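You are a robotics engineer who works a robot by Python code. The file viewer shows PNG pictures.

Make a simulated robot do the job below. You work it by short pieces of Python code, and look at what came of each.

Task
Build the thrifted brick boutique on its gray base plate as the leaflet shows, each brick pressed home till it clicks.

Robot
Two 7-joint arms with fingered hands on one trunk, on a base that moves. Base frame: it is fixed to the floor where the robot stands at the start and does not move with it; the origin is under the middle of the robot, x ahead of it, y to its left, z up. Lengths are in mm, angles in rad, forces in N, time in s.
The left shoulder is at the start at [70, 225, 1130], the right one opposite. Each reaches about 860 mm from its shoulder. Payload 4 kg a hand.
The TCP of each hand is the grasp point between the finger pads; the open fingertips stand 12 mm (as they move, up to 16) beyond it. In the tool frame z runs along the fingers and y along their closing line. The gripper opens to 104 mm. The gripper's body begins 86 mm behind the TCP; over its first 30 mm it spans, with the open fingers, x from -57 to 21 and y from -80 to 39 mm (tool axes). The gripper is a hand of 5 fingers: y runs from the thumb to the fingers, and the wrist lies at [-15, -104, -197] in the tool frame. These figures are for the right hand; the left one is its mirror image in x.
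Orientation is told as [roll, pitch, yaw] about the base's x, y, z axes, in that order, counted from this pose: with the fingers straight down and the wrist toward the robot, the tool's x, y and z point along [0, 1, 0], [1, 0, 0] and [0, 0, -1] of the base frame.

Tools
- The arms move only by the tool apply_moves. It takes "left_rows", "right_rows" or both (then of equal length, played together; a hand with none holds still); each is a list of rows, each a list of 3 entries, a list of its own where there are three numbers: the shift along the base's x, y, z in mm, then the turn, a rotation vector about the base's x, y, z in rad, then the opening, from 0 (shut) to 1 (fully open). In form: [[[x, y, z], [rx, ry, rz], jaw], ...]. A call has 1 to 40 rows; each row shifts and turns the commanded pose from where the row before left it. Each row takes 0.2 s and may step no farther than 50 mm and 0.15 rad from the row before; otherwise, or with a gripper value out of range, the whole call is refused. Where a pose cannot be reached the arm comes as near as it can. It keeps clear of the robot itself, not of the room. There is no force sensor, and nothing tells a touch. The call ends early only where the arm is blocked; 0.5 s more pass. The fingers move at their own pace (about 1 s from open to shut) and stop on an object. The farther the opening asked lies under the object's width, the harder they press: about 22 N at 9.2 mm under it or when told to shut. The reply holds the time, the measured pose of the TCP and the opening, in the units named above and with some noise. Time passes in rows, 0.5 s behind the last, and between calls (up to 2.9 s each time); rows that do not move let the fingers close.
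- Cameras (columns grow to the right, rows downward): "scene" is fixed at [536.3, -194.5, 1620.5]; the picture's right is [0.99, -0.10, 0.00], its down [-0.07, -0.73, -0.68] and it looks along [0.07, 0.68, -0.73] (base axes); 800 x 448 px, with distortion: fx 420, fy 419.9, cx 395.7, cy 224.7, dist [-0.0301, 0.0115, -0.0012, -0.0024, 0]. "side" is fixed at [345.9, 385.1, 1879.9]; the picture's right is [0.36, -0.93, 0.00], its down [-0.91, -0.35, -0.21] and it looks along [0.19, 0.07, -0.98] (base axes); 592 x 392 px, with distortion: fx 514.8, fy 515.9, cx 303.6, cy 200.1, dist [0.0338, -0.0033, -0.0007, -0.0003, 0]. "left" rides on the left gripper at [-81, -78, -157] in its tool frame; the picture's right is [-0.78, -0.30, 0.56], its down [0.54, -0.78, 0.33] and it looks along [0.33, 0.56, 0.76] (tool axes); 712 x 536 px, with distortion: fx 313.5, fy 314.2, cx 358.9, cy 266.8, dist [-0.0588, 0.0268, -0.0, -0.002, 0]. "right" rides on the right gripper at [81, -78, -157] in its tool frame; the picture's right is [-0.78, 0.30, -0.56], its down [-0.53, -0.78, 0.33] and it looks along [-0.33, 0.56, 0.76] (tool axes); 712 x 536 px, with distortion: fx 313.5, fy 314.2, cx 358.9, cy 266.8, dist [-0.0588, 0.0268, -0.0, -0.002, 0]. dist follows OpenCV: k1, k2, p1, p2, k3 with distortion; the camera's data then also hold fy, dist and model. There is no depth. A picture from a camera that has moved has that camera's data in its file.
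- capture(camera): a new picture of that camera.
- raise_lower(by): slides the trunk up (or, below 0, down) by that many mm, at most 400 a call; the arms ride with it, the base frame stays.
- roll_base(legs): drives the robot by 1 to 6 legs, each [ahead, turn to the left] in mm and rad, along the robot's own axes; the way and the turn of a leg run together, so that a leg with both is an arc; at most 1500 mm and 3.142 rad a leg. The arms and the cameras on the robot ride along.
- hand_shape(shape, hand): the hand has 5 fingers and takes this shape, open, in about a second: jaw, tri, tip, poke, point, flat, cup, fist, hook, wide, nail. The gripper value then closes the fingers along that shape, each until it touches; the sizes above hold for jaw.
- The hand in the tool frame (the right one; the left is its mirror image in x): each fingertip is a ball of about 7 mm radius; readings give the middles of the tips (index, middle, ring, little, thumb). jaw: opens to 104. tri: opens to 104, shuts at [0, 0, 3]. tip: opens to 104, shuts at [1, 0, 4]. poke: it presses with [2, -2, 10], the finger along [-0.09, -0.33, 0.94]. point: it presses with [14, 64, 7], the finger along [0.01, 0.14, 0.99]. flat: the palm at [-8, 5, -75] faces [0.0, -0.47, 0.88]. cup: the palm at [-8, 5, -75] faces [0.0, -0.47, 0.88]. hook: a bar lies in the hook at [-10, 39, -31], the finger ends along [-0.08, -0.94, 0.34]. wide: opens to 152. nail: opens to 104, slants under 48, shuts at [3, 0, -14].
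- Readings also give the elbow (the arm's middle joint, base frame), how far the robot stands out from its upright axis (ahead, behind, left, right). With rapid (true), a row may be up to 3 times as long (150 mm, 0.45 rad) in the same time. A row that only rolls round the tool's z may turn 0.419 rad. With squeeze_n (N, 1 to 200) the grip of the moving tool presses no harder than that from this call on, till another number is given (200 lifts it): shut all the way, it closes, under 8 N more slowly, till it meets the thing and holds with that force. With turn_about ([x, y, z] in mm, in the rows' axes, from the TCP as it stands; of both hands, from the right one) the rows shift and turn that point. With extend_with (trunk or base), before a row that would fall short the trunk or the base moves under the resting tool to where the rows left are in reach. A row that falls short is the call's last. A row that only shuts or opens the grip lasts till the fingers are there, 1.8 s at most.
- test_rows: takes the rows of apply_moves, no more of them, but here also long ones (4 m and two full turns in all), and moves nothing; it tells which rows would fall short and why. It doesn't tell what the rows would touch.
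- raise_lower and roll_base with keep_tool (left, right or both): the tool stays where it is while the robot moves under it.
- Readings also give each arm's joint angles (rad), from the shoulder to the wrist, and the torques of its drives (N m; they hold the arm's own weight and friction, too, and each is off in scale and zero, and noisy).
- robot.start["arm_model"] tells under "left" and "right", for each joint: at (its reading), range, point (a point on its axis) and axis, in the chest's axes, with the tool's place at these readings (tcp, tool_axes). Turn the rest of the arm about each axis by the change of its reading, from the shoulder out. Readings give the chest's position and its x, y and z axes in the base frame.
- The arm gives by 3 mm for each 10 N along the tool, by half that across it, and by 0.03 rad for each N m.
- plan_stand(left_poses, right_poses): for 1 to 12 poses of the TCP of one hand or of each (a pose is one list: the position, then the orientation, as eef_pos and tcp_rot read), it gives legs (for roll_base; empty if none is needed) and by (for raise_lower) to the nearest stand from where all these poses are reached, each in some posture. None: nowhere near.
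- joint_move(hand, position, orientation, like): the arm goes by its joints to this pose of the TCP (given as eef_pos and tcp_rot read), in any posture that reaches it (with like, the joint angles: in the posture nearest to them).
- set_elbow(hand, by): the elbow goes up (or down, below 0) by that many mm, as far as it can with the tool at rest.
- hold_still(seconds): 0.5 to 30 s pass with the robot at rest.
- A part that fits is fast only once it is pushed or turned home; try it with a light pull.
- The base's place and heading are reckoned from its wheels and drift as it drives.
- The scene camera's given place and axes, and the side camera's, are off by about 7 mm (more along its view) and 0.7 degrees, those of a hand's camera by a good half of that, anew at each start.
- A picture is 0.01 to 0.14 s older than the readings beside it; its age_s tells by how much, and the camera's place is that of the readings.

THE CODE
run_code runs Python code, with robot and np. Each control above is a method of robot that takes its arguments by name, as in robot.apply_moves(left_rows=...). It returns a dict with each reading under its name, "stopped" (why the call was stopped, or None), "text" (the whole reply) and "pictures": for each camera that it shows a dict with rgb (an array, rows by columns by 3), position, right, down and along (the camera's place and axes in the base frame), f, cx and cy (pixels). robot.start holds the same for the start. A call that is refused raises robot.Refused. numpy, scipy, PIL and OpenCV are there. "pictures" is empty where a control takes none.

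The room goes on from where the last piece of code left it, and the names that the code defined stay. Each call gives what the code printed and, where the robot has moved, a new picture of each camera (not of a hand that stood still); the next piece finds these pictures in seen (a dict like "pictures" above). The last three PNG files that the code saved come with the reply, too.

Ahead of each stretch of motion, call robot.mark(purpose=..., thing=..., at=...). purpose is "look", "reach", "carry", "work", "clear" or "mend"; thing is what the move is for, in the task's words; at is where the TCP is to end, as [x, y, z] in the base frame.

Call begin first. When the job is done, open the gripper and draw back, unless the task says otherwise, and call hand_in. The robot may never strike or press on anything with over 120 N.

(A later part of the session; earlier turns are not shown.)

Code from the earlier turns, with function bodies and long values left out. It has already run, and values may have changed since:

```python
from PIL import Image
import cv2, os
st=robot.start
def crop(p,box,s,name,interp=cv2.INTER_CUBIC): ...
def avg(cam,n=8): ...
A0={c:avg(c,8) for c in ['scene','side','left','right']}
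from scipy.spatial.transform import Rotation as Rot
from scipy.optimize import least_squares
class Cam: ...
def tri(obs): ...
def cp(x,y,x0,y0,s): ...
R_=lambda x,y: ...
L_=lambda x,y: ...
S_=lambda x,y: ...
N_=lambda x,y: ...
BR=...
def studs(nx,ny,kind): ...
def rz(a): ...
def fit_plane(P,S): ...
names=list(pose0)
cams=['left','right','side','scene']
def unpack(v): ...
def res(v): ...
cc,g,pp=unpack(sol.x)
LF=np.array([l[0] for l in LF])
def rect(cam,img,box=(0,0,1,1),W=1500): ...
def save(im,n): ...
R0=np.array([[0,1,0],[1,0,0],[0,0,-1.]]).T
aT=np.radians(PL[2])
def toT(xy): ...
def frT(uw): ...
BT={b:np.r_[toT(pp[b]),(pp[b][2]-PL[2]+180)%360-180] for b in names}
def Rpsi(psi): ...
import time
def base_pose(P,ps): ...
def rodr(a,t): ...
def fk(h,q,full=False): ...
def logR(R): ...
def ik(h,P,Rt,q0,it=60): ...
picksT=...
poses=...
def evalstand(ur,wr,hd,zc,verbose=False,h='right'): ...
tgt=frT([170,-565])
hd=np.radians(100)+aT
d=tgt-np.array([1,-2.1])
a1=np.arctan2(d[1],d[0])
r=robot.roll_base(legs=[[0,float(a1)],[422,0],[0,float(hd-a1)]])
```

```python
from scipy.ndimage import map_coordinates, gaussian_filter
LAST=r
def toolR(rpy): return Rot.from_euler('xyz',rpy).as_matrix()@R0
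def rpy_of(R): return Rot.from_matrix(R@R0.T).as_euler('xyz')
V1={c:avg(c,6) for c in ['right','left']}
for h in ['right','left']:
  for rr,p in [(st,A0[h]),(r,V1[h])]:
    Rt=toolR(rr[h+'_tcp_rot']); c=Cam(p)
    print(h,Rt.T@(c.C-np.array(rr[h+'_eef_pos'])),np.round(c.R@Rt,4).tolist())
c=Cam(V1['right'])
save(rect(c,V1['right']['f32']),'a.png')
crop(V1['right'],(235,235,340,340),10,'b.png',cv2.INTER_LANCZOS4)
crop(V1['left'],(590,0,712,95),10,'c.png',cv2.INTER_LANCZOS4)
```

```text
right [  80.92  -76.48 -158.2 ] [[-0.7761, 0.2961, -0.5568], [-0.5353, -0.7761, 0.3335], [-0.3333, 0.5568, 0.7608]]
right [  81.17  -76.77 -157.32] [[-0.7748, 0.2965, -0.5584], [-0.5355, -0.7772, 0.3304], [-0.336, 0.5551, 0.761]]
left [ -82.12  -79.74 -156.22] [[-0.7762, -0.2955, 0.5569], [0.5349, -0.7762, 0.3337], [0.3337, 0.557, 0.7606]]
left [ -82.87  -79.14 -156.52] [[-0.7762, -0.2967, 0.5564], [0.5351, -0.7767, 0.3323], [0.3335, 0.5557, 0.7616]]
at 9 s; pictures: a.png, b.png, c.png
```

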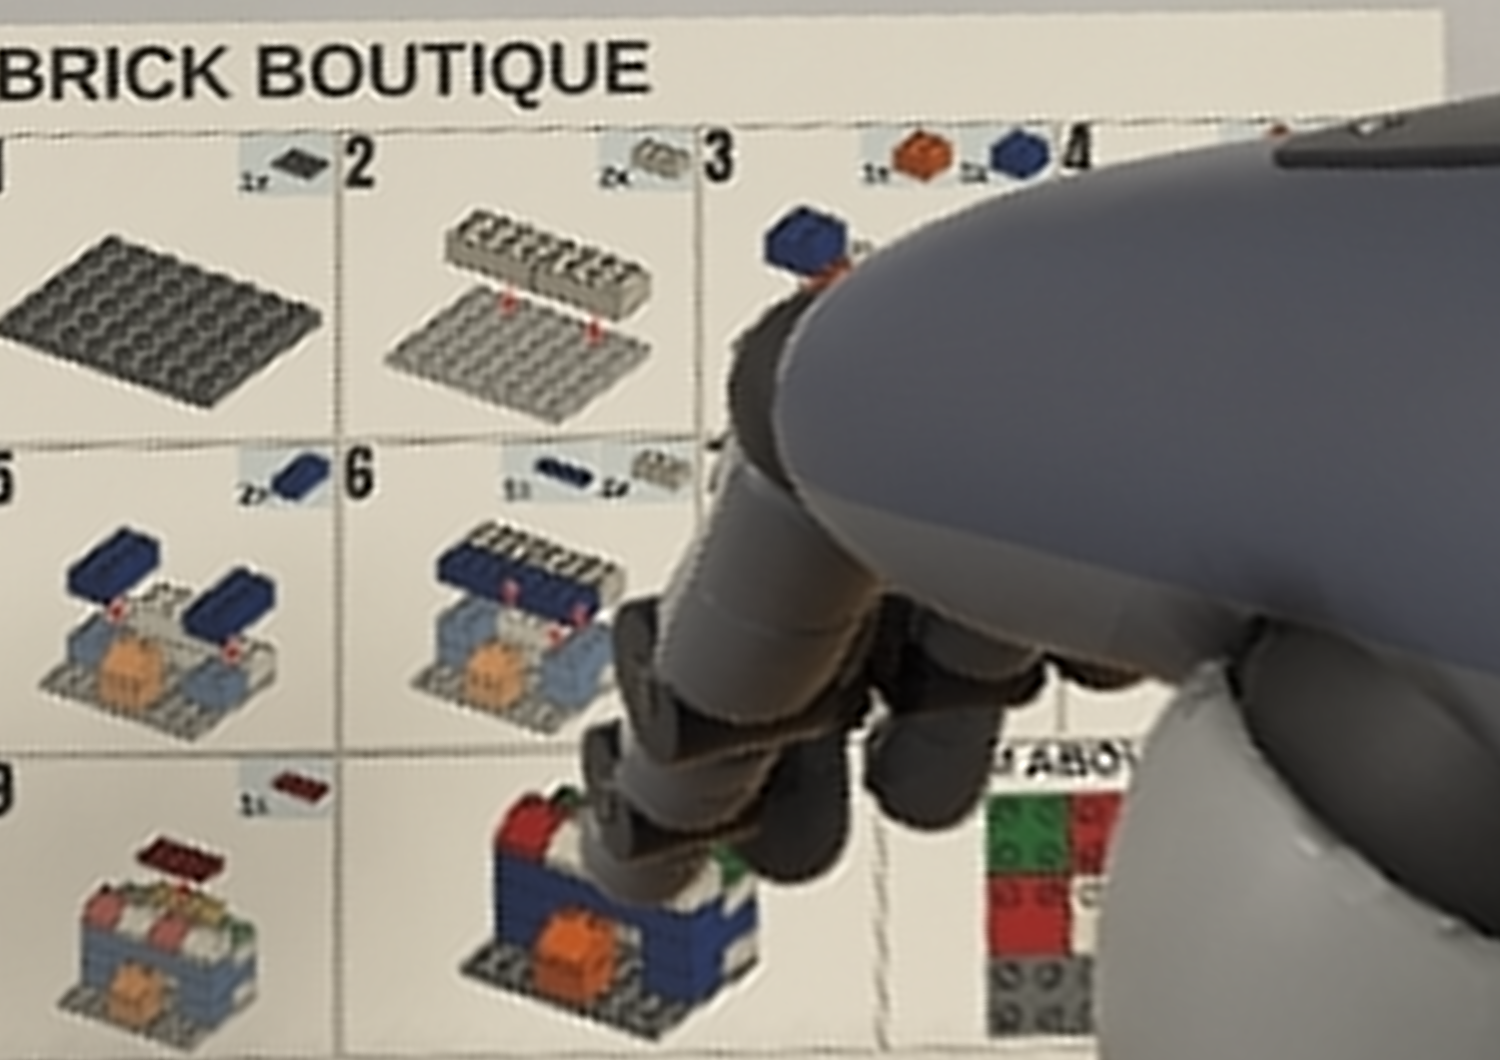

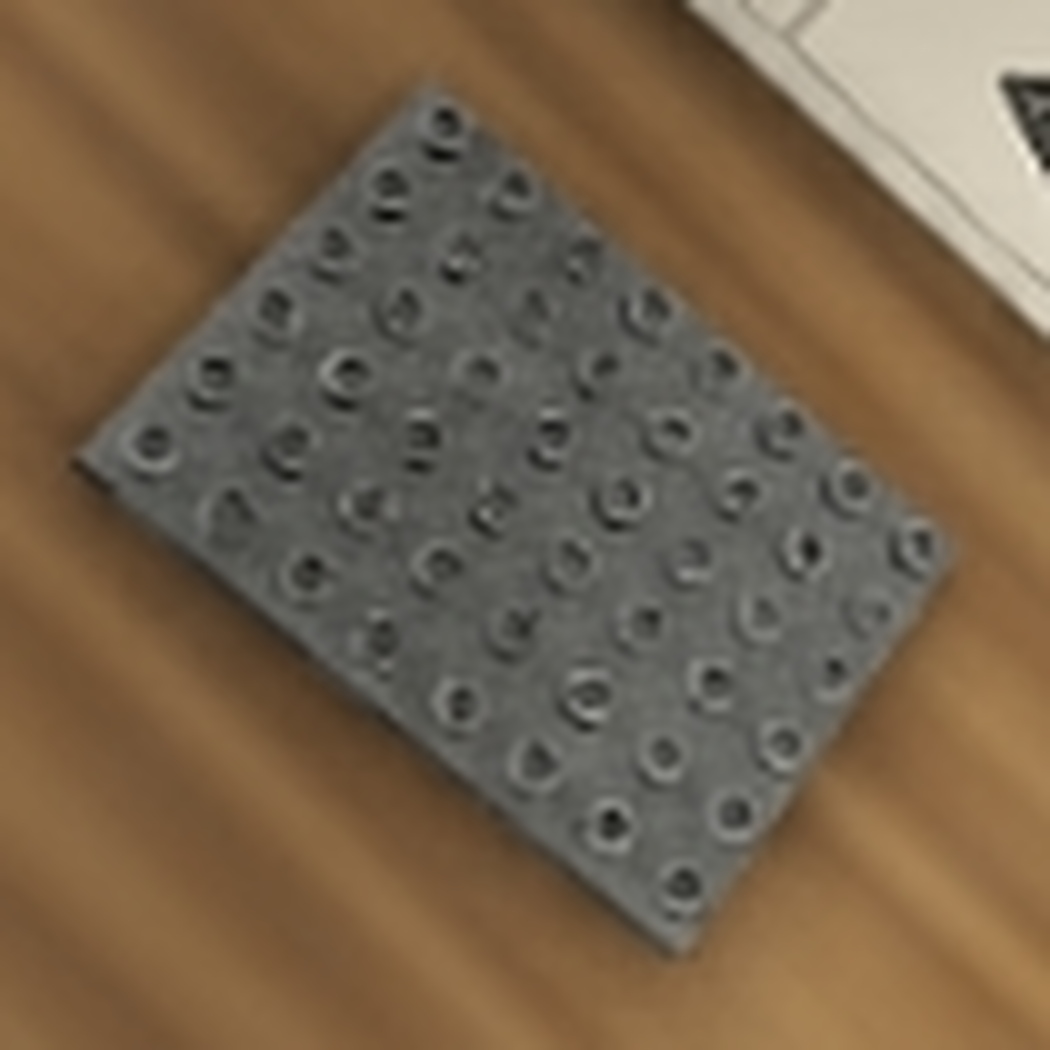

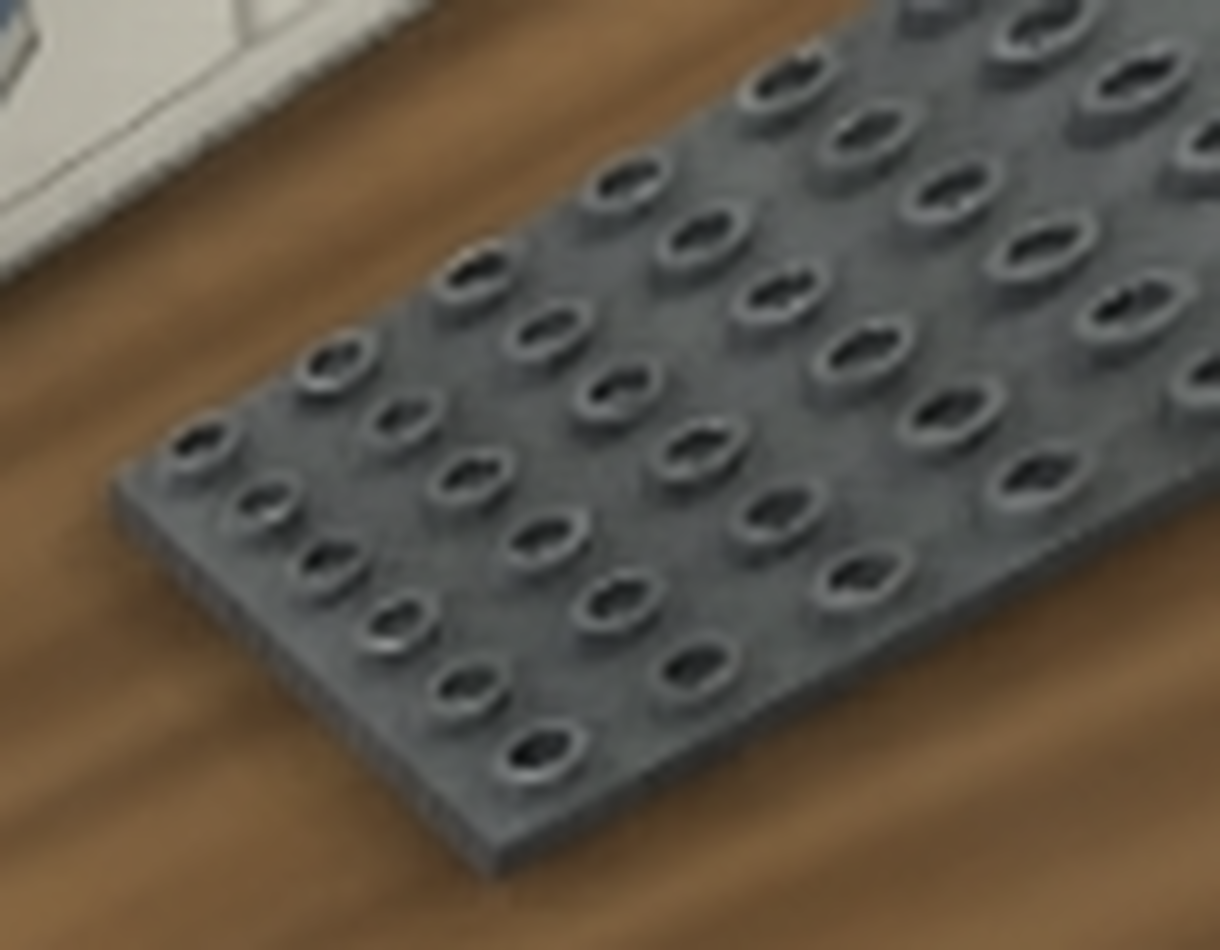

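```python
G=dict(H=19.2,Hp=6.4,Hb=6.4,hs=3.6,ro=4.8,ri=3.1,lip=3.6,gap=0.1)
def Hof(kind): return {'b':G['H'],'s':G['H'],'p':G['Hp'],'base':G['Hb']}[kind]
def poly(spec):
    nx,ny,kind=spec; a=8*nx-G['gap']; b=8*ny-G['gap']; H=Hof(kind)
    prof=[(-b,0),(b,0),(b,H),(-b,H)] if kind!='s' else [(-b,0),(b,0),(b,H),(0,H),(-b,G['lip'])]
    n=len(prof); E=[]; N=[]; D=[]
    for i in range(n):
        p,q=prof[i],prof[(i+1)%n]
        E+= [((-a,*p),(a,*p)),((-a,*p),(-a,*q)),((a,*p),(a,*q))]
        nn=np.array([0,q[1]-p[1],-(q[0]-p[0])]); nn=nn/np.linalg.norm(nn); N.append(nn); D.append(nn@np.array([0,*p]))
    N+=[np.array([1.,0,0]),np.array([-1.,0,0])]; D+=[a,a]
    return np.array(E,float),np.array(N),np.array(D)
def samples(spec,step=2.0,nst=14):
    E,_,_=poly(spec); X=[];Tn=[];ty=[]
    for p,q in E:
        L=np.linalg.norm(q-p); n=max(1,int(round((L-3)/step)))
        for s in (np.linspace(1.5,L-1.5,n) if n>1 else [L/2]):
            X.append(p+(q-p)*s/L); Tn.append((q-p)/L); ty.append(3 if (p[2]==0 and q[2]==0) else 0)
    z=Hof(spec[2])+G['hs']
    for sx,sy in studs(*spec):
        for t in (np.arange(nst)+.5)*2*np.pi/nst:
            for rr,k in ((G['ri'],1),(G['ro'],2)):
                X.append([sx+rr*np.cos(t),sy+rr*np.sin(t),z]); Tn.append([-np.sin(t),np.cos(t),0]); ty.append(k)
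    return np.array(X),np.array(Tn),np.array(ty)
class Body:
    def __init__(s,name,R,t): s.name=name; s.spec=BR[name]; s.R=np.array(R,float); s.t=np.array(t,float)
    def w(s,X): return np.asarray(X,float)@s.R.T+s.t
    def moved(s,dt,dr): return Body(s.name,Rot.from_rotvec(dr).as_matrix()@s.R,s.t+dt)
    def xf(s,R,t): return Body(s.name,R@s.R,R@s.t+t)
    def ang(s): return np.degrees(Rot.from_matrix(s.R).as_euler('xyz'))
    def __repr__(s): return f"{s.name} t={s.t} rpy={s.ang()}"
def occluded(C,X,bodies,caps=(),shr=0.15):
    occ=np.zeros(len(X),bool)
    for B in bodies:
        o=(C-B.t)@B.R; d=(X-B.t)@B.R-o; _,N,D=poly(B.spec)
        dn=d@N.T; on=(D-shr)-o@N.T
        with np.errstate(divide='ignore',invalid='ignore'): t=on/dn
        t0=np.where(dn<0,t,-np.inf).max(1); t1=np.where(dn>0,t,np.inf).min(1)
        occ|=(t0<t1)&(t0<1)&(t1>0)
        H=Hof(B.spec[2]); S=studs(*B.spec)
        for zz in (H+0.3,H+G['hs']*0.5,H+G['hs']-0.3):
            t=(zz-o[2])/d[:,2]; P=o[:2]+d[:,:2]*t[:,None]
            occ|=(t<1)&(t>0)&(np.linalg.norm(P[:,None]-S[None],axis=2).min(1)<G['ro']+0.4)
    for p,q,rad in caps:
        d=X-C; L=np.linalg.norm(d,axis=1); u=d/L[:,None]
        for s in np.linspace(0,1,max(2,int(np.linalg.norm(q-p)/3))):
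            c=p+(q-p)*s-C; al=u@c
            occ|=(al<L+3)&(c@c-al*al<rad*rad)
    return occ
def feat(img):
    f=img.astype(np.float32)
    return np.stack([gaussian_filter(f[...,i],0.5) for i in range(3)])
def measure(F,cam,B,bodies,rng,caps=(),mask=None,types=(0,1,2,3),step=2.0):
    X,Tn,ty=samples(B.spec,step); W=B.w(X); Tw=Tn@B.R.T
    ok=np.isin(ty,types)&(((W-cam.C)@cam.R[2])>20)
    W,Tw,X,ty=W[ok],Tw[ok],X[ok],ty[ok]
    if len(W)==0: return None
    uv=cam.proj(W); q=(W-cam.C)@cam.R.T
    ok=(uv[:,0]>rng+2)&(uv[:,1]>rng+2)&(uv[:,0]<F.shape[2]-rng-3)&(uv[:,1]<F.shape[1]-rng-3)&(np.hypot(q[:,0],q[:,1])/q[:,2]<1.7)
    W,Tw,X,ty,uv=W[ok],Tw[ok],X[ok],ty[ok],uv[ok]
    if len(W)==0: return None
    near=[b for b in bodies if np.linalg.norm(b.t-B.t)<170]
    ok=~occluded(cam.C,W,near,caps)
    if mask is not None: ok&=~mask[uv[:,1].astype(int),uv[:,0].astype(int)]
    W,Tw,X,ty,uv=W[ok],Tw[ok],X[ok],ty[ok],uv[ok]
    if len(W)==0: return None
    t=cam.proj(W+Tw*0.1)-uv; t/=np.linalg.norm(t,axis=1,keepdims=True); n=np.c_[t[:,1],-t[:,0]]
    # orient normal outward for studs
    out=np.cross(Tw,B.R[:,2]); sg=np.sign(np.sum((cam.proj(W+out*0.1)-uv)*n,1)); n=np.where(((ty==1)|(ty==2))[:,None],n*sg[:,None],n)
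    s=np.arange(-rng-1,rng+1.01,0.25); prof=0
    for k in (-0.7,0,0.7):
        P=uv[:,None]+n[:,None]*s[None,:,None]+t[:,None]*k
        prof=prof+np.stack([map_coordinates(F[c],[P[...,1],P[...,0]],order=1,mode='nearest') for c in range(3)],-1)/3
    g=(prof[:,4:]-prof[:,:-4]); ss=s[2:-2]
    lum=g.sum(-1)/np.sqrt(3); chr_=g-g.mean(-1,keepdims=True)
    m=np.sqrt(lum**2+2.0*(chr_**2).sum(-1))
    m=np.where((ty==1)[:,None],np.maximum(lum,0),m); m=np.where((ty==2)[:,None],np.maximum(-lum,0),m)
    pk=(m[:,1:-1]>=m[:,:-2])&(m[:,1:-1]>m[:,2:])
    sc=np.where(pk,m[:,1:-1]*np.exp(-0.5*(ss[1:-1]/(0.7*rng))**2),0); j=sc.argmax(1)+1; i=np.arange(len(j))
    a,b,c=m[i,j-1],m[i,j],m[i,j+1]; off=ss[j]+0.25*0.5*(a-c)/np.minimum(a-2*b+c,-1e-6)
    ok=(sc.max(1)>0)&(b>5)
    w=np.sqrt(np.minimum(b/25,1))*np.array([1,0.7,0.5,0.6])[ty]
    return dict(X=X[ok],uv=(uv+n*off[:,None])[ok],n=n[ok],w=w[ok],ty=ty[ok],off=off[ok])
def overlay(img,cam,bodies,name,s=6,box=None,pad=14,caps=(),show=None,ms=None):
    show=show or bodies
    pts=[]
    for B in show:
        X,Tn,ty=samples(B.spec,0.8,24); W=B.w(X[ty!=1]); W=W[~occluded(cam.C,W,bodies,caps)]
        if len(W): pts.append(cam.proj(W))
    pts=np.vstack(pts)
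    if box is None: box=(max(0,int(pts[:,0].min())-pad),max(0,int(pts[:,1].min())-pad),min(img.shape[1],int(pts[:,0].max())+pad),min(img.shape[0],int(pts[:,1].max())+pad))
    x0,y0,x1,y1=box
    if s is None: s=min(10,1100/max(x1-x0,y1-y0))
    c=cv2.resize(np.clip(img[y0:y1,x0:x1],0,255).astype(np.uint8),None,fx=s,fy=s,interpolation=cv2.INTER_CUBIC)
    for p in pts: cv2.circle(c,(int(round((p[0]-x0+.5)*s-.5)),int(round((p[1]-y0+.5)*s-.5))),1,(255,0,255),-1)
    if name: Image.fromarray(c).save(name)
    return c
ZB=807.8
def flat(name,x,y,yaw,z): return Body(name,rz(np.radians(yaw)),[x,y,z])
LOOSE={b:flat(b,*pp[b],ZB) for b in names if b!='BASE'}
overlay(A0['right']['rgb'],cc['right'],list(LOOSE.values()),'a.png',5,(40,30,330,300))
overlay(A0['left']['rgb'],cc['left'],list(LOOSE.values()),'b.png',4,(340,0,712,260))
```

```text
at 9 s; pictures: a.png, b.png
```

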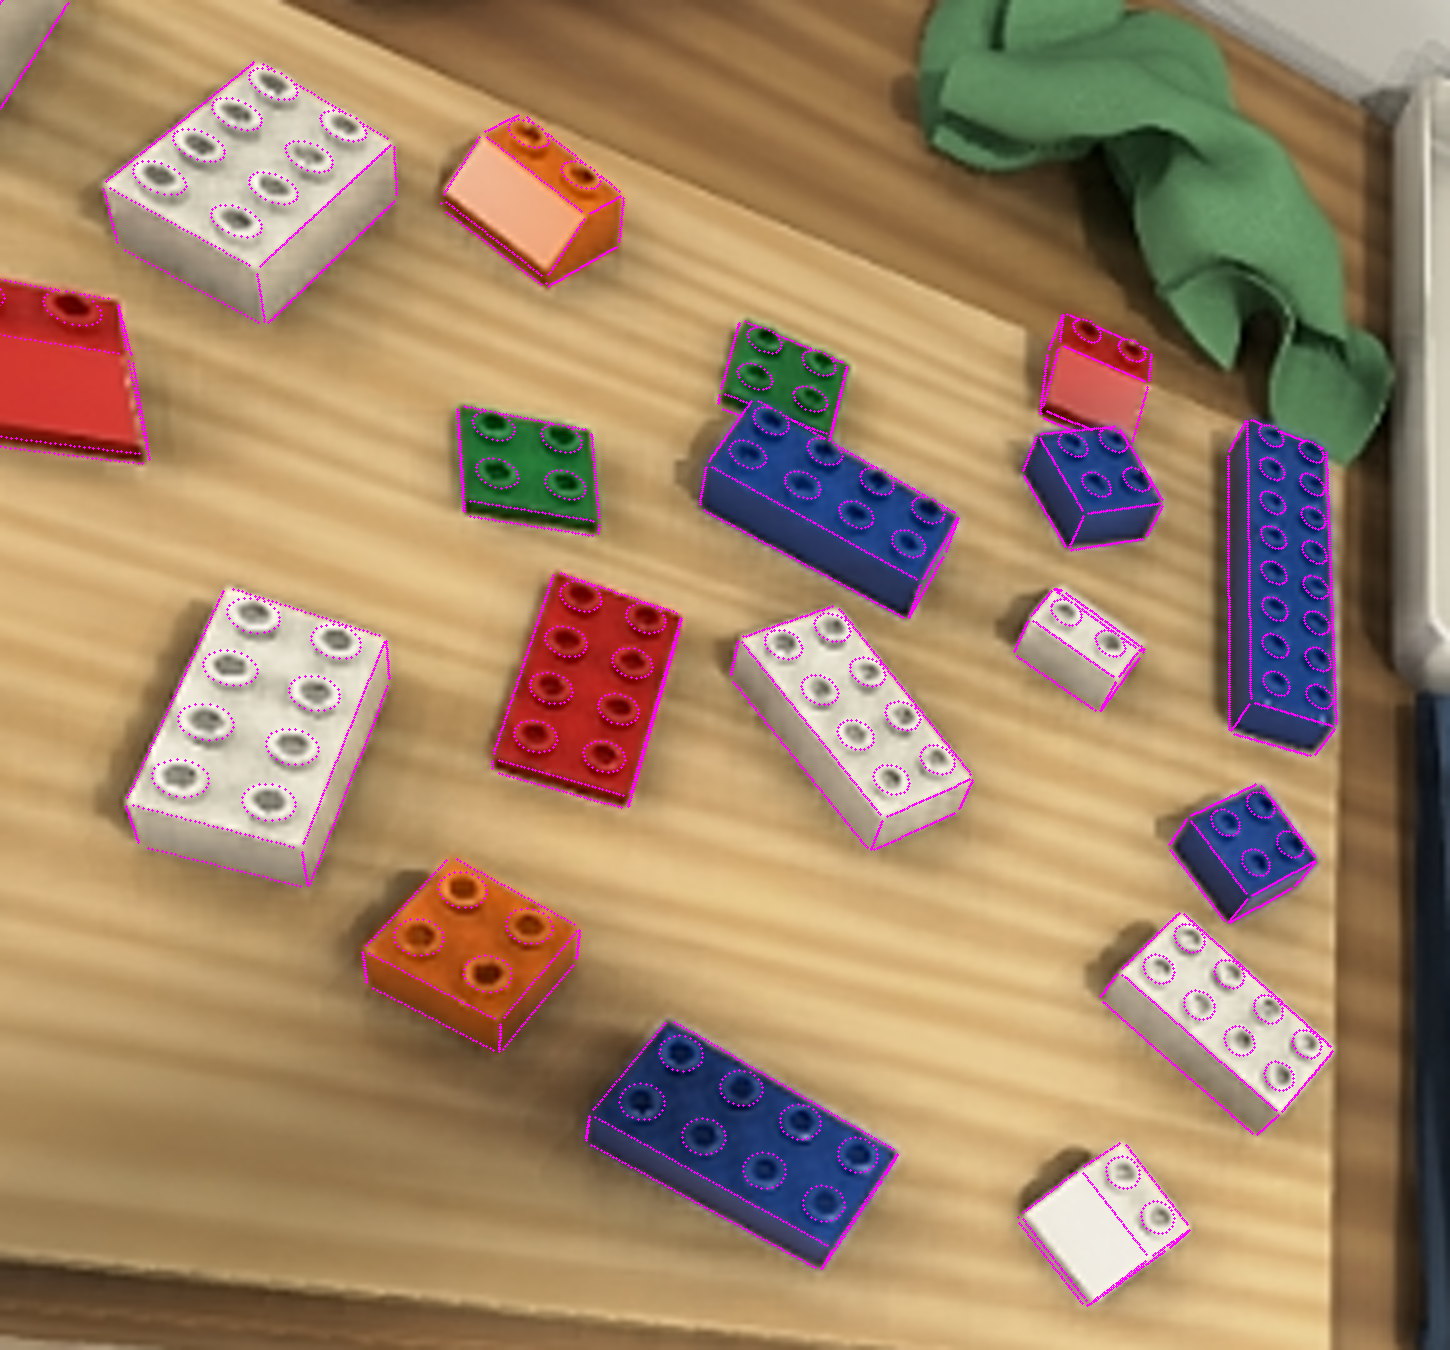

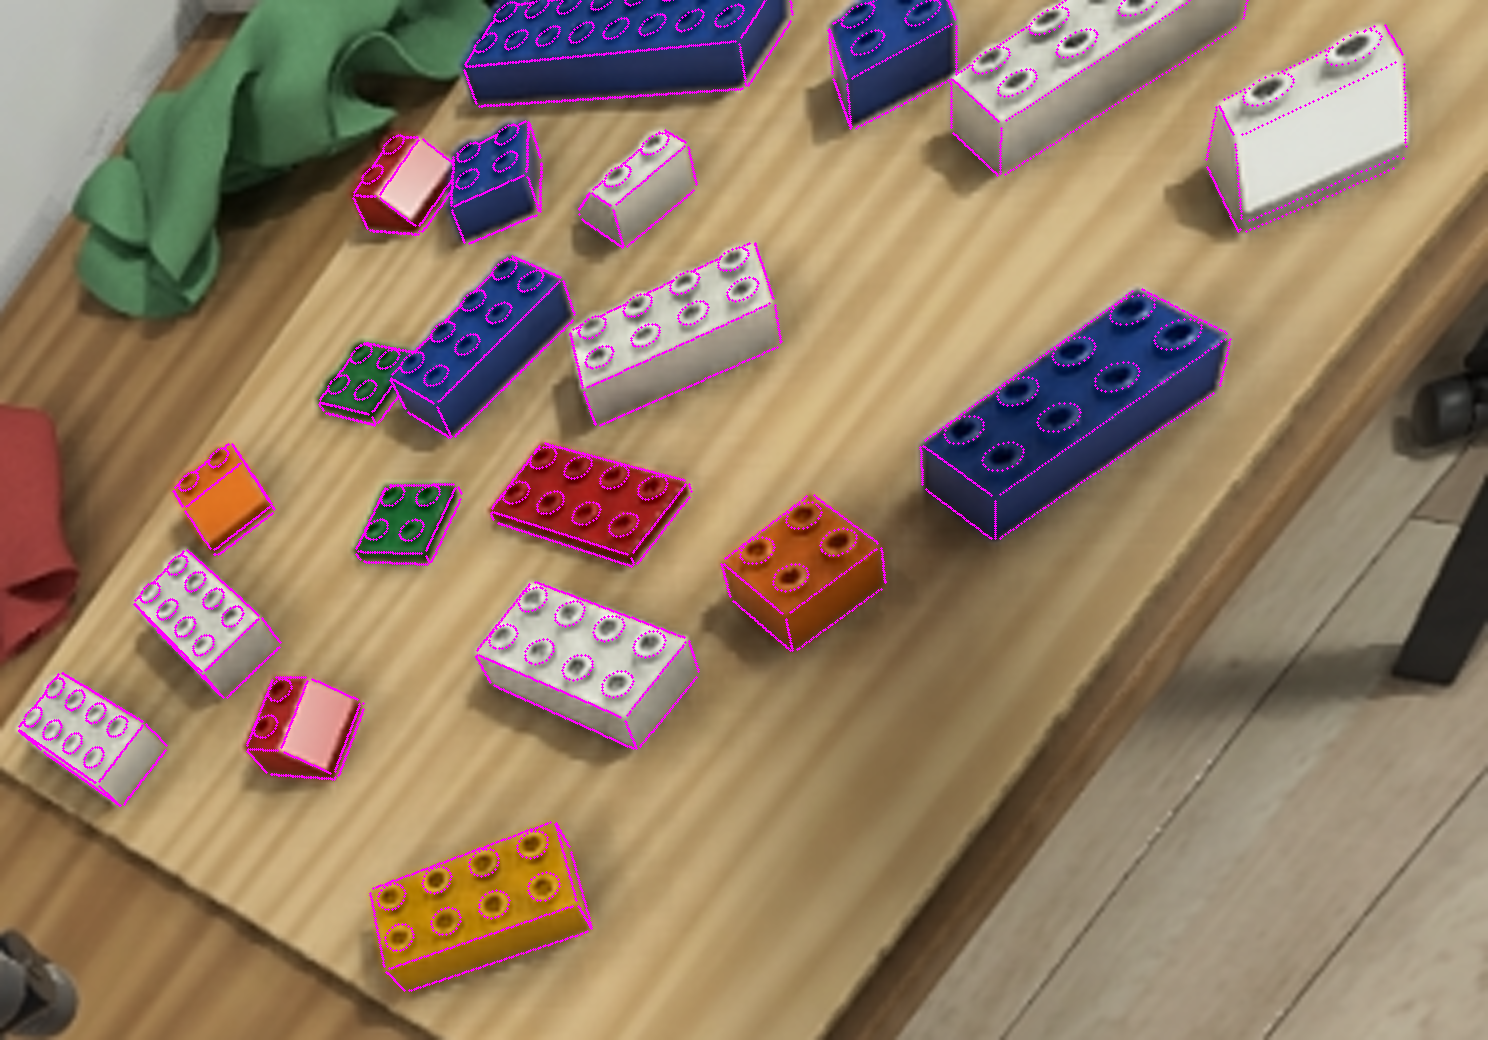

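```python
def skew_apply(v): # d(cross(w,v))/dw  -> (n,3,3)
    Z=np.zeros(len(v)); return np.stack([np.stack([Z,v[:,2],-v[:,1]],1),np.stack([-v[:,2],Z,v[:,0]],1),np.stack([v[:,1],-v[:,0],Z],1)],1)
def lin(cam,B,m):
    W=B.w(m['X']); uv=cam.proj(W); r=np.sum((uv-m['uv'])*m['n'],1)
    g=np.stack([np.sum((cam.proj(W+e*0.05)-uv)*m['n'],1)/0.05 for e in np.eye(3)],1)
    Jb=np.c_[g,np.cross(W-B.t,g)]; Jc=-np.c_[g,np.cross(W-cam.C,g)]
    return r,Jb,Jc
def rw(r,w,c=0.6): return w/np.sqrt(1+(r/c)**2)/0.8   # sigma .8 px allows for correlated samples
HE={'right':np.zeros(6),'left':np.zeros(6)}  # correction in camera axes
def cam_he(p,h,he=None):
    c=Cam(p); he=HE[h] if he is None else he
    return c.moved(c.R.T@he[:3],c.R.T@he[3:])
# plate in new view by PnP on picked studs
pk=[((-56,-40),(153,443)),((-56,40),(447,122)),((56,-40),(683,884)),((56,40),(919,546)),((40,-40),(611,822)),((40,24),(809,549)),((-24,-40),(310,572)),((8,-40),(461,704)),((-56,-24),(217,377))]
BASE_old=flat('BASE',*pp['BASE'],797)
Xs=[BASE_old.w([x,y,10]) for (x,y),_ in pk]; us=[cp(*u,235,235,10) for _,u in pk]
for b,u in [('Y',(388,508)),('RSa',(424,452)),('Ga',(457,466)),('Gb',(483,448)),('W2',(446,418)),('B4b',(486,477))]:
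    Xs.append(LOOSE[b].w([0,0,Hof(BR[b][2])])); us.append(u)
Xs=np.array(Xs);us=np.array(us,float)
cn=Cam(V1['right'])
def f(v): return (cn.proj((Xs-[500,600,0])@rz(v[3]).T+[500,600,0]+v[:3])-us).ravel()
s=least_squares(f,np.zeros(4),loss='soft_l1'); print(s.x,np.degrees(s.x[3]),s.fun)
Rw=rz(s.x[3]); tw=np.array([500,600,0])-Rw@[500,600,0]+s.x[:3]
LOOSE={b:B.xf(Rw,tw) for b,B in LOOSE.items()}; BASE=BASE_old.xf(Rw,tw)
def camxf(c,R,t):
    import copy; d=copy.copy(c); d.C=R@c.C+t; d.R=c.R@R.T; return d
def polymask(pts,shape=(536,712)):
    m=np.zeros(shape,np.uint8); cv2.fillPoly(m,[np.array(pts,np.int32)],1); return m>0
mR=polymask([(355,240),(385,220),(425,205),(450,203),(500,230),(600,315),(712,318),(712,536),(510,536),(510,450),(465,400),(448,372),(400,400),(360,425),(312,440),(297,425),(315,385),(355,355),(375,318),(420,290),(395,280),(360,265)])
mL=mR[:,::-1]
VIEWS=[]
for c in cams:
    VIEWS.append(dict(F=feat(A0[c]['f32']),img=A0[c]['rgb'],cam=camxf(cc[c],Rw,tw),hand=None,mask={'right':mR,'left':mL}.get(c),names=[b for b in LOOSE]+(['BASE'] if c in('side','scene') else []),tag='start '+c))
VIEWS.append(dict(F=feat(V1['right']['f32']),img=V1['right']['rgb'],cam=cn,hand='right',p=V1['right'],mask=mR,names=list(LOOSE)+['BASE'],tag='r1'))
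VIEWS.append(dict(F=feat(V1['left']['f32']),img=V1['left']['rgb'],cam=Cam(V1['left']),hand='left',p=V1['left'],mask=mL,names=['BASE'],tag='l1'))
overlay(V1['right']['rgb'],cn,list(LOOSE.values())+[BASE],'a.png',4,(230,230,540,536))
overlay(V1['left']['rgb'],VIEWS[-1]['cam'],[BASE],'b.png',8,(580,0,712,100))
print(BASE,LOOSE['W3'])
```

```text
[  0.11   8.69 -10.28   0.01] 0.6879978933874125 [ 0.6   0.05  0.04  0.76 -0.4  -0.42 -0.64 -0.25 -0.34 -0.19 -0.55 -0.02  0.22  0.05  0.08 -0.59  0.38 -0.09  1.6   1.13  1.27  0.24 -1.68 -0.76 -2.76 -0.41
  0.4   0.41 -0.07  0.31]
BASE t=[510.55 824.08 786.72] rpy=[  0.     0.   -62.94] W3 t=[548.36 357.39 797.52] rpy=[ 0.    0.   21.74]
at 9 s; pictures: a.png, b.png
```

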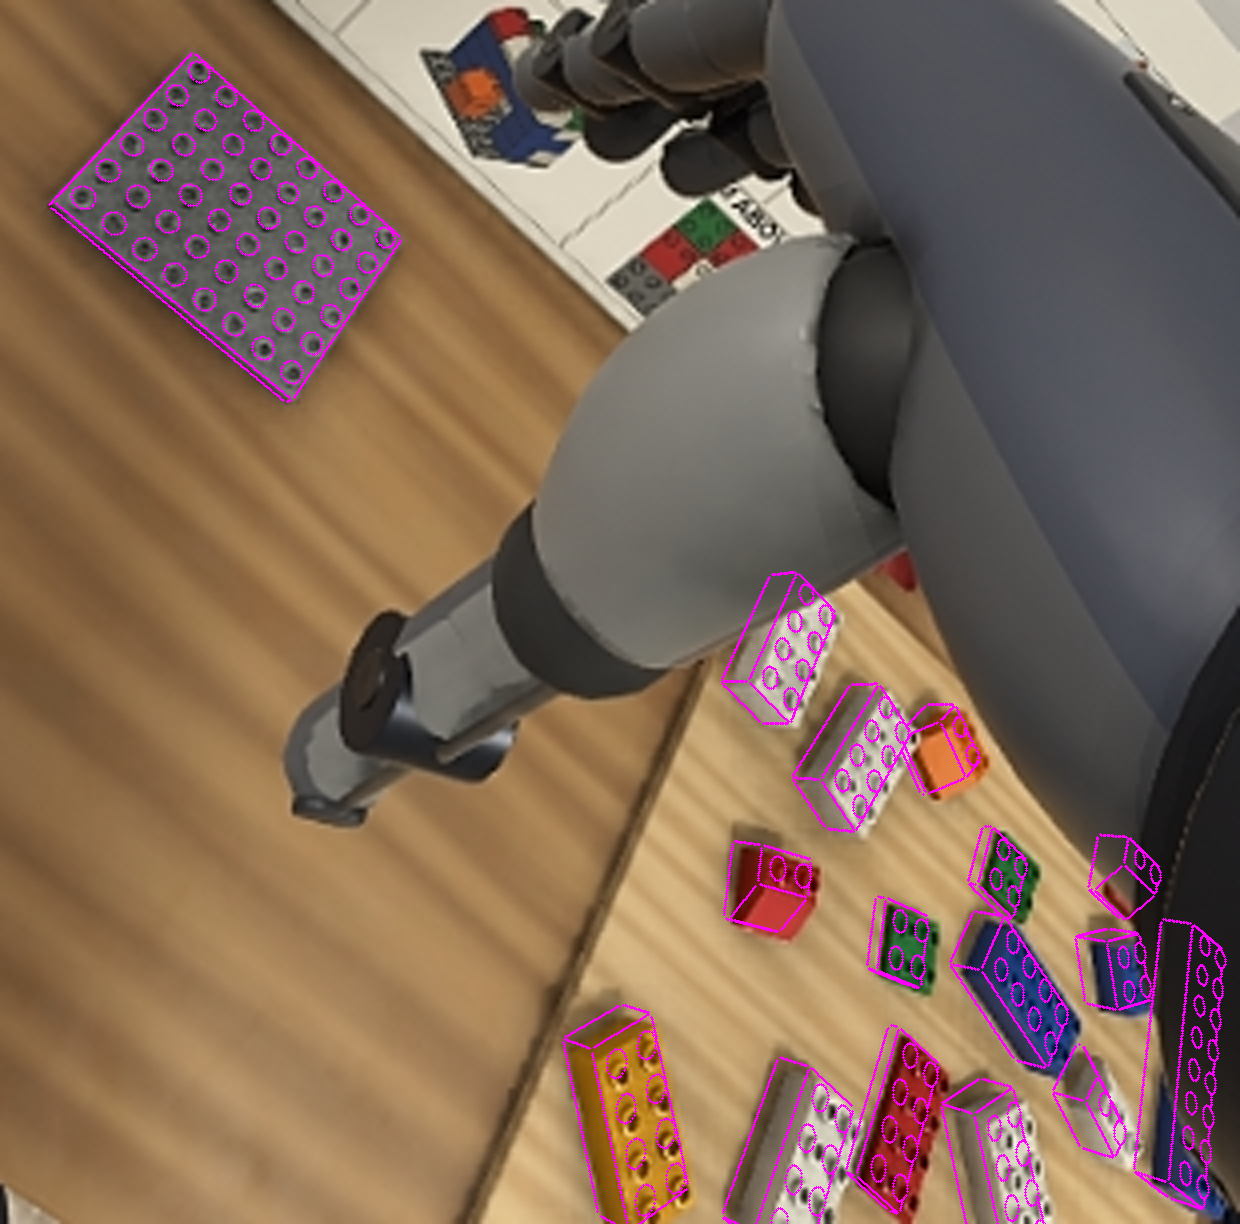

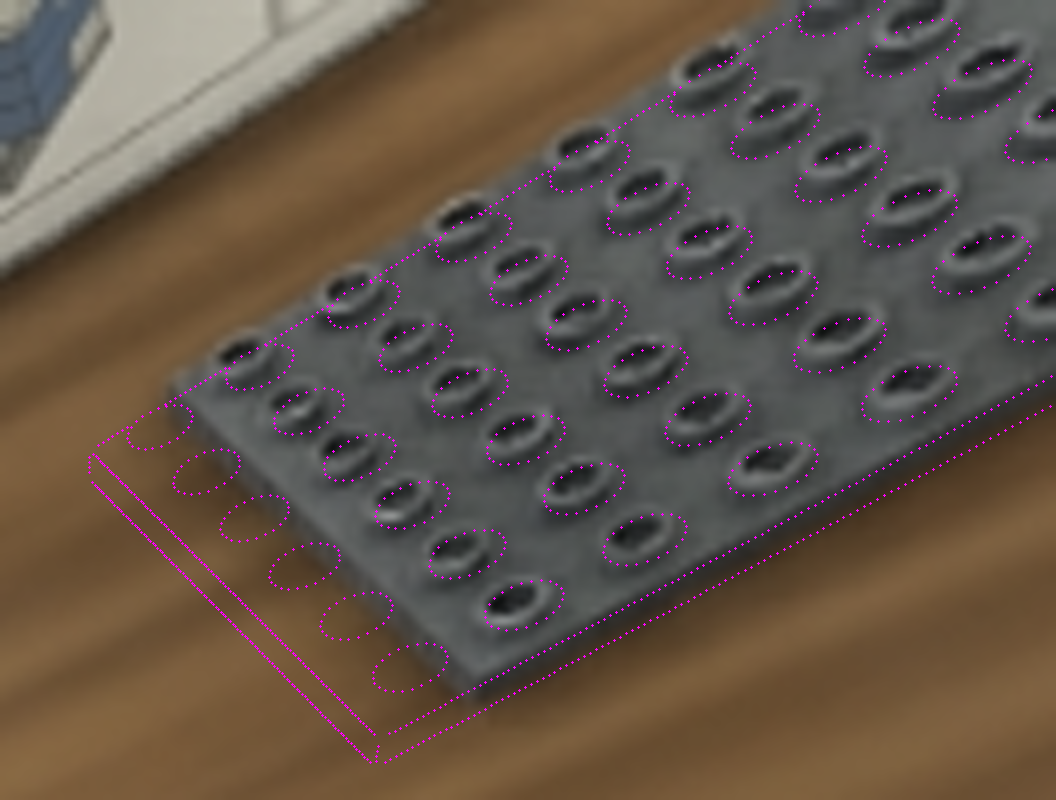

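```python
def pnp(cam,X,uv,sp=8,sr=0.015):
    X=np.array(X,float);uv=np.array(uv,float)
    s=least_squares(lambda v:np.r_[(cam.moved(v[:3],v[3:]).proj(X)-uv).ravel()/0.5,v[:3]/sp,v[3:]/sr],np.zeros(6),x_scale=[1,1,1,.003,.003,.003],loss='soft_l1')
    return cam.moved(s.x[:3],s.x[3:])
pk=[((-56,-40),(541,750)),((-56,40),(200,443)),((8,40),(787,83)),((-8,-40),(1038,475)),((8,-8),(1137,80))]
pk=pk[:4]
VIEWS[5]['cam']=pnp(VIEWS[5]['cam'],[BASE.w([x,y,10]) for (x,y),_ in pk],[cp(*u,590,0,10) for _,u in pk])
pk2=[((-56,-40),(153,443)),((-56,40),(447,122)),((56,-40),(683,884)),((56,40),(919,546))]
VIEWS[4]['cam']=pnp(cn,[BASE.w([x,y,10]) for (x,y),_ in pk2]+[LOOSE['Y'].w([24,8,22.8]),LOOSE['Y'].w([24,-8,22.8])][:0]+[LOOSE['RSa'].w([8,8,22.8]),LOOSE['Ga'].w([0,0,10]),LOOSE['Gb'].w([0,0,10])],
   [cp(*u,235,235,10) for _,u in pk2]+[cp(812,880,230,230,4),cp(918,950,230,230,4),cp(1018,878,230,230,4)])
def allb(): return {**LOOSE,'BASE':BASE}
def BA(views,iters=(3,2,1.5,1.5),verbose=True,sp=0.8,sr=0.0025):
    global BASE
    for rng in iters:
        bd=allb(); nb=list(bd); bl=list(bd.values())
        ib={b:3*i for i,b in enumerate(nb)}; n=3*len(nb); iz=n; n+=2; ih={'right':n,'left':n+6}; n+=12; iv=n; n+=6*len(views)
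        for k,v in enumerate(views):
            if v.get('frozen'): continue
            vb=[bd[b] for b in v['names'] if b in bd]
            v['m']={B.name:measure(v['F'],v['cam'],B,vb+v.get('extra',[]),rng,v.get('caps',()),v['mask'],types=(0,1,2,3) if v['tag'] not in('start side','start scene') else (0,3)) for B in vb}
        for it in range(3):
            bd=allb(); Hh=np.zeros((n,n)); g=np.zeros(n); st_=[]
            def add(idx,J,r):
                Hh[np.ix_(idx,idx)]+=J.T@J; g[idx]+=J.T@r
            for k,v in enumerate(views):
                rr=[]
                for b,m in v['m'].items():
                    if m is None or len(m['w'])==0 or b not in bd: continue
                    r,Jb,Jc=lin(v['cam'],bd[b],m); w=rw(r,m['w']); rr.append(r)
                    J=np.c_[Jb[:,[0,1,5,2]],Jc]*w[:,None]
                    add([ib[b],ib[b]+1,ib[b]+2,iz+(b=='BASE')]+list(range(iv+6*k,iv+6*k+6)),J,r*w)
                st_.append(np.median(np.abs(np.concatenate(rr))))
                if v['hand']:
                    c0=cam_he(v['p'],v['hand']); e=np.r_[v['cam'].C-c0.C,logR(v['cam'].R.T@c0.R)]
                    Wt=np.diag([1/sp]*3+[1/sr]*3); Rb=np.kron(np.eye(2),c0.R.T); v['e']=e
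                    add(list(range(iv+6*k,iv+6*k+6))+list(range(ih[v['hand']],ih[v['hand']]+6)),Wt@np.c_[np.eye(6),-Rb],Wt@e)
            for h in ih:
                Wt=np.diag([1/3.5]*3+[1/0.006]*3); add(list(range(ih[h],ih[h]+6)),Wt,Wt@HE[h])
            d=-np.linalg.solve(Hh+1e-6*np.eye(n),g)
            for b in nb:
                B=bd[b].moved(np.array([d[ib[b]],d[ib[b]+1],d[iz+(b=='BASE')]]),[0,0,d[ib[b]+2]])
                if b=='BASE': BASE=B
                else: LOOSE[b]=B
            for h in ih: HE[h]=HE[h]+d[ih[h]:ih[h]+6]
            for k,v in enumerate(views): v['cam']=v['cam'].moved(d[iv+6*k:iv+6*k+3],d[iv+6*k+3:iv+6*k+6])
    cov=np.linalg.inv(Hh+1e-6*np.eye(n))
    if verbose:
        print('med res',np.array(st_)); print('HE',{h:np.r_[HE[h][:3],HE[h][3:]*1e3] for h in HE}); print('board z',list(LOOSE.values())[0].t[2],'+-',np.sqrt(cov[iz,iz]),BASE)
        for v in views:
            if v['hand']: print(v['tag'],v['e'][:3],v['e'][3:]*1e3)
t0=time.time(); BA(VIEWS); print(time.time()-t0)
overlay(V1['right']['rgb'],VIEWS[4]['cam'],list(allb().values()),'a.png',4,(230,230,540,536))
```

```text
med res [0.27 0.25 0.25 0.23 0.28 0.32]
HE {'right': array([ 1.86,  2.93, -4.9 ,  1.7 , -3.66,  2.66]), 'left': array([-0.26, -1.49,  5.82, -5.33, -5.97,  1.89])}
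board z 806.2817102319818 +- 2.8467629890209243 BASE t=[503.06 821.46 796.41] rpy=[  0.     0.   -62.89]
r1 [-0.14 -0.2   0.2 ] [0.69 0.47 0.02]
l1 [ 0.14  0.2  -0.2 ] [0.84 0.98 0.61]
11.12718415260315
at 9 s; pictures: a.png
```

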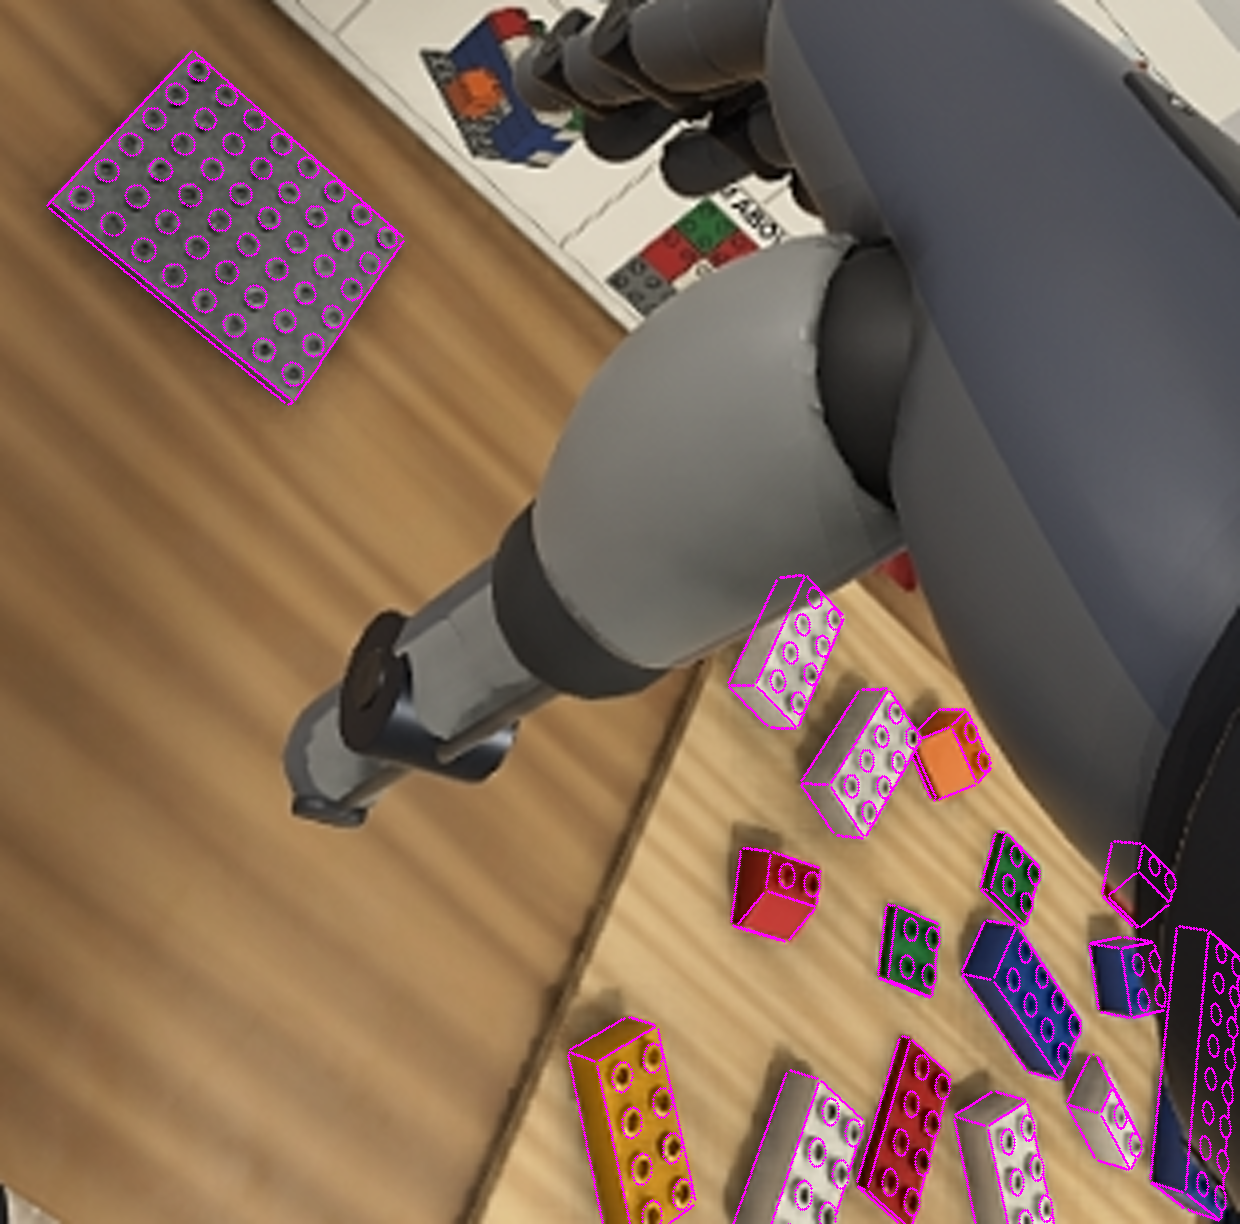

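```python
def chest(r): return np.array(r['chest position']),np.array(r['chest axes']).T
def TW(uwz): return np.r_[(BASE.R@np.array([uwz[0],uwz[1],0.]))[:2]+BASE.t[:2],uwz[2]]
def WT(X): d=BASE.R.T@(np.array(X,float)-BASE.t); return np.r_[d[:2],X[2]]
def RW(psi): return rz(np.radians(BASE.ang()[2]+90+psi))@R0
def ikW(h,P,R,q0,r=None):
    c,Rc=chest(r or LAST); return ik(h,Rc.T@(P-c),Rc.T@R,q0,80)
def preview(h,qa,qb,n=11):
    c,Rc=chest(LAST)
    for s in np.linspace(0,1,n):
        p,R,pts,_=fk(h,np.array(qa)*(1-s)+np.array(qb)*s,True); P=Rc@p+c; R=Rc@R
        print(round(s,1),'tcp',WT(P),'cam',WT(P+R@[81 if h=='right' else -81,-78,-157]),'wrist',WT(Rc@pts[5]+c),'elbow',WT(Rc@pts[3]+c))
for b,B in LOOSE.items(): print(b,WT(B.t),round((B.ang()[2]-BASE.ang()[2]+180)%360-180,1))
P=LOOSE['W3'].t+[0,0,130]; P=TW([400,-120,960])
q,e,m,pts=ikW('right',P,RW(85),[0.9,1.2,-1.1,2.0,1.8,-0.9,-0.9]); print(q,e,m)
preview('right',LAST['right_joint angles'],q)
print('leaflet',[WT(Rw@x+tw) for x in LF])
```

```text
W1 [337.     7.74 806.28] 84.1
W2 [403.09 -12.   806.28] 72.4
W3 [ 433.04 -179.44  806.28] 84.5
W4 [ 562.02 -133.29  806.28] 130.9
W5 [ 676.66 -207.61  806.28] 143.5
B4a [ 547.42 -269.45  806.28] 154.5
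B4b [549.06 -56.38 806.28] 163.1
B8 [698.38 -22.17 806.28] 90.5
B2a [ 685.   -142.57  806.28] 129.5
B2b [628.56  -9.13 806.28] 121.1
O2 [ 482.19 -228.23  806.28] 65.6
Y [ 340.23 -199.36  806.28] 136.4
OS [459.72  22.92 806.28] -30.1
RSa [376.   -91.63 806.28] 14.8
RSb [628.01  39.08 806.28] -3.3
WSa [629.4  -73.56 806.28] 155.8
WSb [ 642.46 -278.84  806.28] -48.5
Ga [471.71 -70.75 806.28] 101.4
Gb [531.71  -5.7  806.28] 85.2
RP [ 495.73 -137.96  806.28] 85.2
[ 0.92  1.5  -0.97  2.04  2.   -1.11 -0.9 ] 1.797546735911271e-13 0.47667218025413227
0.0 tcp [   7.28 -158.12 1126.07] cam [ -58.6  -249.57 1282.89] wrist [  40.62 -258.58 1323.23] elbow [ 332.52 -155.06 1299.82]
0.1 tcp [   2.16 -225.28 1109.16] cam [ -26.91 -219.07 1299.98] wrist [  78.56 -210.93 1318.99] elbow [ 376.95 -141.46 1267.85]
0.2 tcp [  -5.74 -273.59 1155.48] cam [  14.22 -167.94 1315.9 ] wrist [ 121.3  -168.09 1306.5 ] elbow [ 422.   -137.51 1234.96]
0.3 tcp [  -5.81 -264.   1237.84] cam [  67.88 -101.75 1312.27] wrist [ 167.99 -132.08 1287.51] elbow [ 466.78 -143.29 1203.42]
0.4 tcp [  15.05 -188.1  1309.25] cam [ 133.7   -38.8  1278.74] wrist [ 217.63 -104.36 1264.18] elbow [ 510.35 -158.34 1175.43]
0.5 tcp [  64.26  -72.61 1328.16] cam [ 206.66   -0.41 1219.49] wrist [ 269.05  -85.76 1238.87] elbow [ 551.7  -181.71 1152.96]
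0.6 tcp [ 138.27   35.09 1279.3 ] cam [ 278.77    0.16 1151.48] wrist [ 320.95  -76.46 1213.96] elbow [ 589.82 -211.95 1137.66]
0.7 tcp [ 223.44   91.03 1179.58] cam [ 342.58  -36.1  1096.28] wrist [ 371.94  -75.94 1191.69] elbow [ 623.73 -247.28 1130.76]
0.8 tcp [ 302.41   74.44 1067.78] cam [ 394.4   -95.34 1070.44] wrist [ 420.6   -83.14 1173.96] elbow [ 652.5  -285.65 1132.97]
0.9 tcp [362.28  -5.93 985.54] cam [ 435.48 -158.03 1079.37] wrist [ 465.53  -96.48 1162.21] elbow [ 675.28 -324.88 1144.48]
1.0 tcp [ 400.04 -119.96  959.97] cam [ 470.68 -207.46 1116.97] wrist [ 505.43 -114.07 1157.28] elbow [ 691.35 -362.76 1164.9 ]
leaflet [array([-127.81,  258.4 , 1052.88]), array([ 291.24,  253.48, 1053.77]), array([290.31, 105.58, 792.58]), array([-125.  ,  105.08,  799.5 ])]
at 9 s; pictures: none, as the robot has not moved
```

```python
P=LOOSE['W3'].t+[0,0,125]
q,e,m,pts=ikW('right',P,RW(84.5),[0.9,1.5,-1.1,2.0,2.0,-1.0,-0.9]); print(q,e,m)
fl=lambda v:[float(x) for x in v]
robot.mark(purpose='reach',thing='white 2x4 brick',at=fl(LOOSE['W3'].t+[0,0,16]))
r=robot.joint_move(hand='right',position=fl(P),orientation=fl(rpy_of(RW(84.5))),like=fl(q)); print(r['stopped'])
r=robot.hand_shape(shape='tri',hand='right'); print(r['text']); LAST=r
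print(P,rpy_of(RW(84.5)))
```

```text
[ 0.94  1.73 -1.19  2.18  2.1  -0.93 -1.09] 1.7053025658242404e-13 0.33677713957212774
None
t: 15.6
left_eef_pos: [34.9, 1006.3, 1084.4]
left_tcp_rot: [-0.001, 0.002, 0.652]
left_gripper_width: 103.6
left_shape: jaw
left_fingertips: [[-6.6, 58.0, 3.2], [11.7, 58.6, 4.7], [27.3, 60.4, 0.1], [42.5, 56.6, -18.8], [0.1, -59.6, 1.7]]
left_joint angles: [-0.665, 1.114, 1.363, 2.152, 1.491, -1.656, 0.133]
left_joint torques: [2.1, 10.64, 5.51, 0.36, 0.02, 0.96, -0.03]
left_elbow: [-252.9, 829.7, 1078.7]
right_eef_pos: [541.4, 353.8, 930.9]
right_tcp_rot: [-0.002, 0.0, 1.945]
right_gripper_width: 101.8
right_shape: tri
right_fingertips: [[10.1, 57.3, 2.5], [-9.2, 58.9, 3.8], [-24.5, -6.2, -51.5], [-36.6, -7.5, -56.7], [0.1, -61.2, 1.3]]
right_joint angles: [0.935, 1.738, -1.182, 2.18, 2.094, -0.932, -1.086]
right_joint torques: [4.51, 7.61, 6.55, -0.05, 0.48, 0.27, -0.04]
right_elbow: [443.3, 2.3, 1208.7]
trunk travel left (down, up): [-675.0, 265.0]
robot x, y, heading: [73.3, 414.4, 0.652]
stands out: [407.0, 270.0, 592.0, 620.0]
chest position: [72.0, 414.6, 1180.5]
chest axes: [[0.7941, 0.6077, 0.0], [-0.6077, 0.7941, 0.0], [0.0, 0.0, 1.0]]
[540.67 354.23 931.28] [0.   0.   1.95]
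at 16 s; pictures: scene, right, side
```

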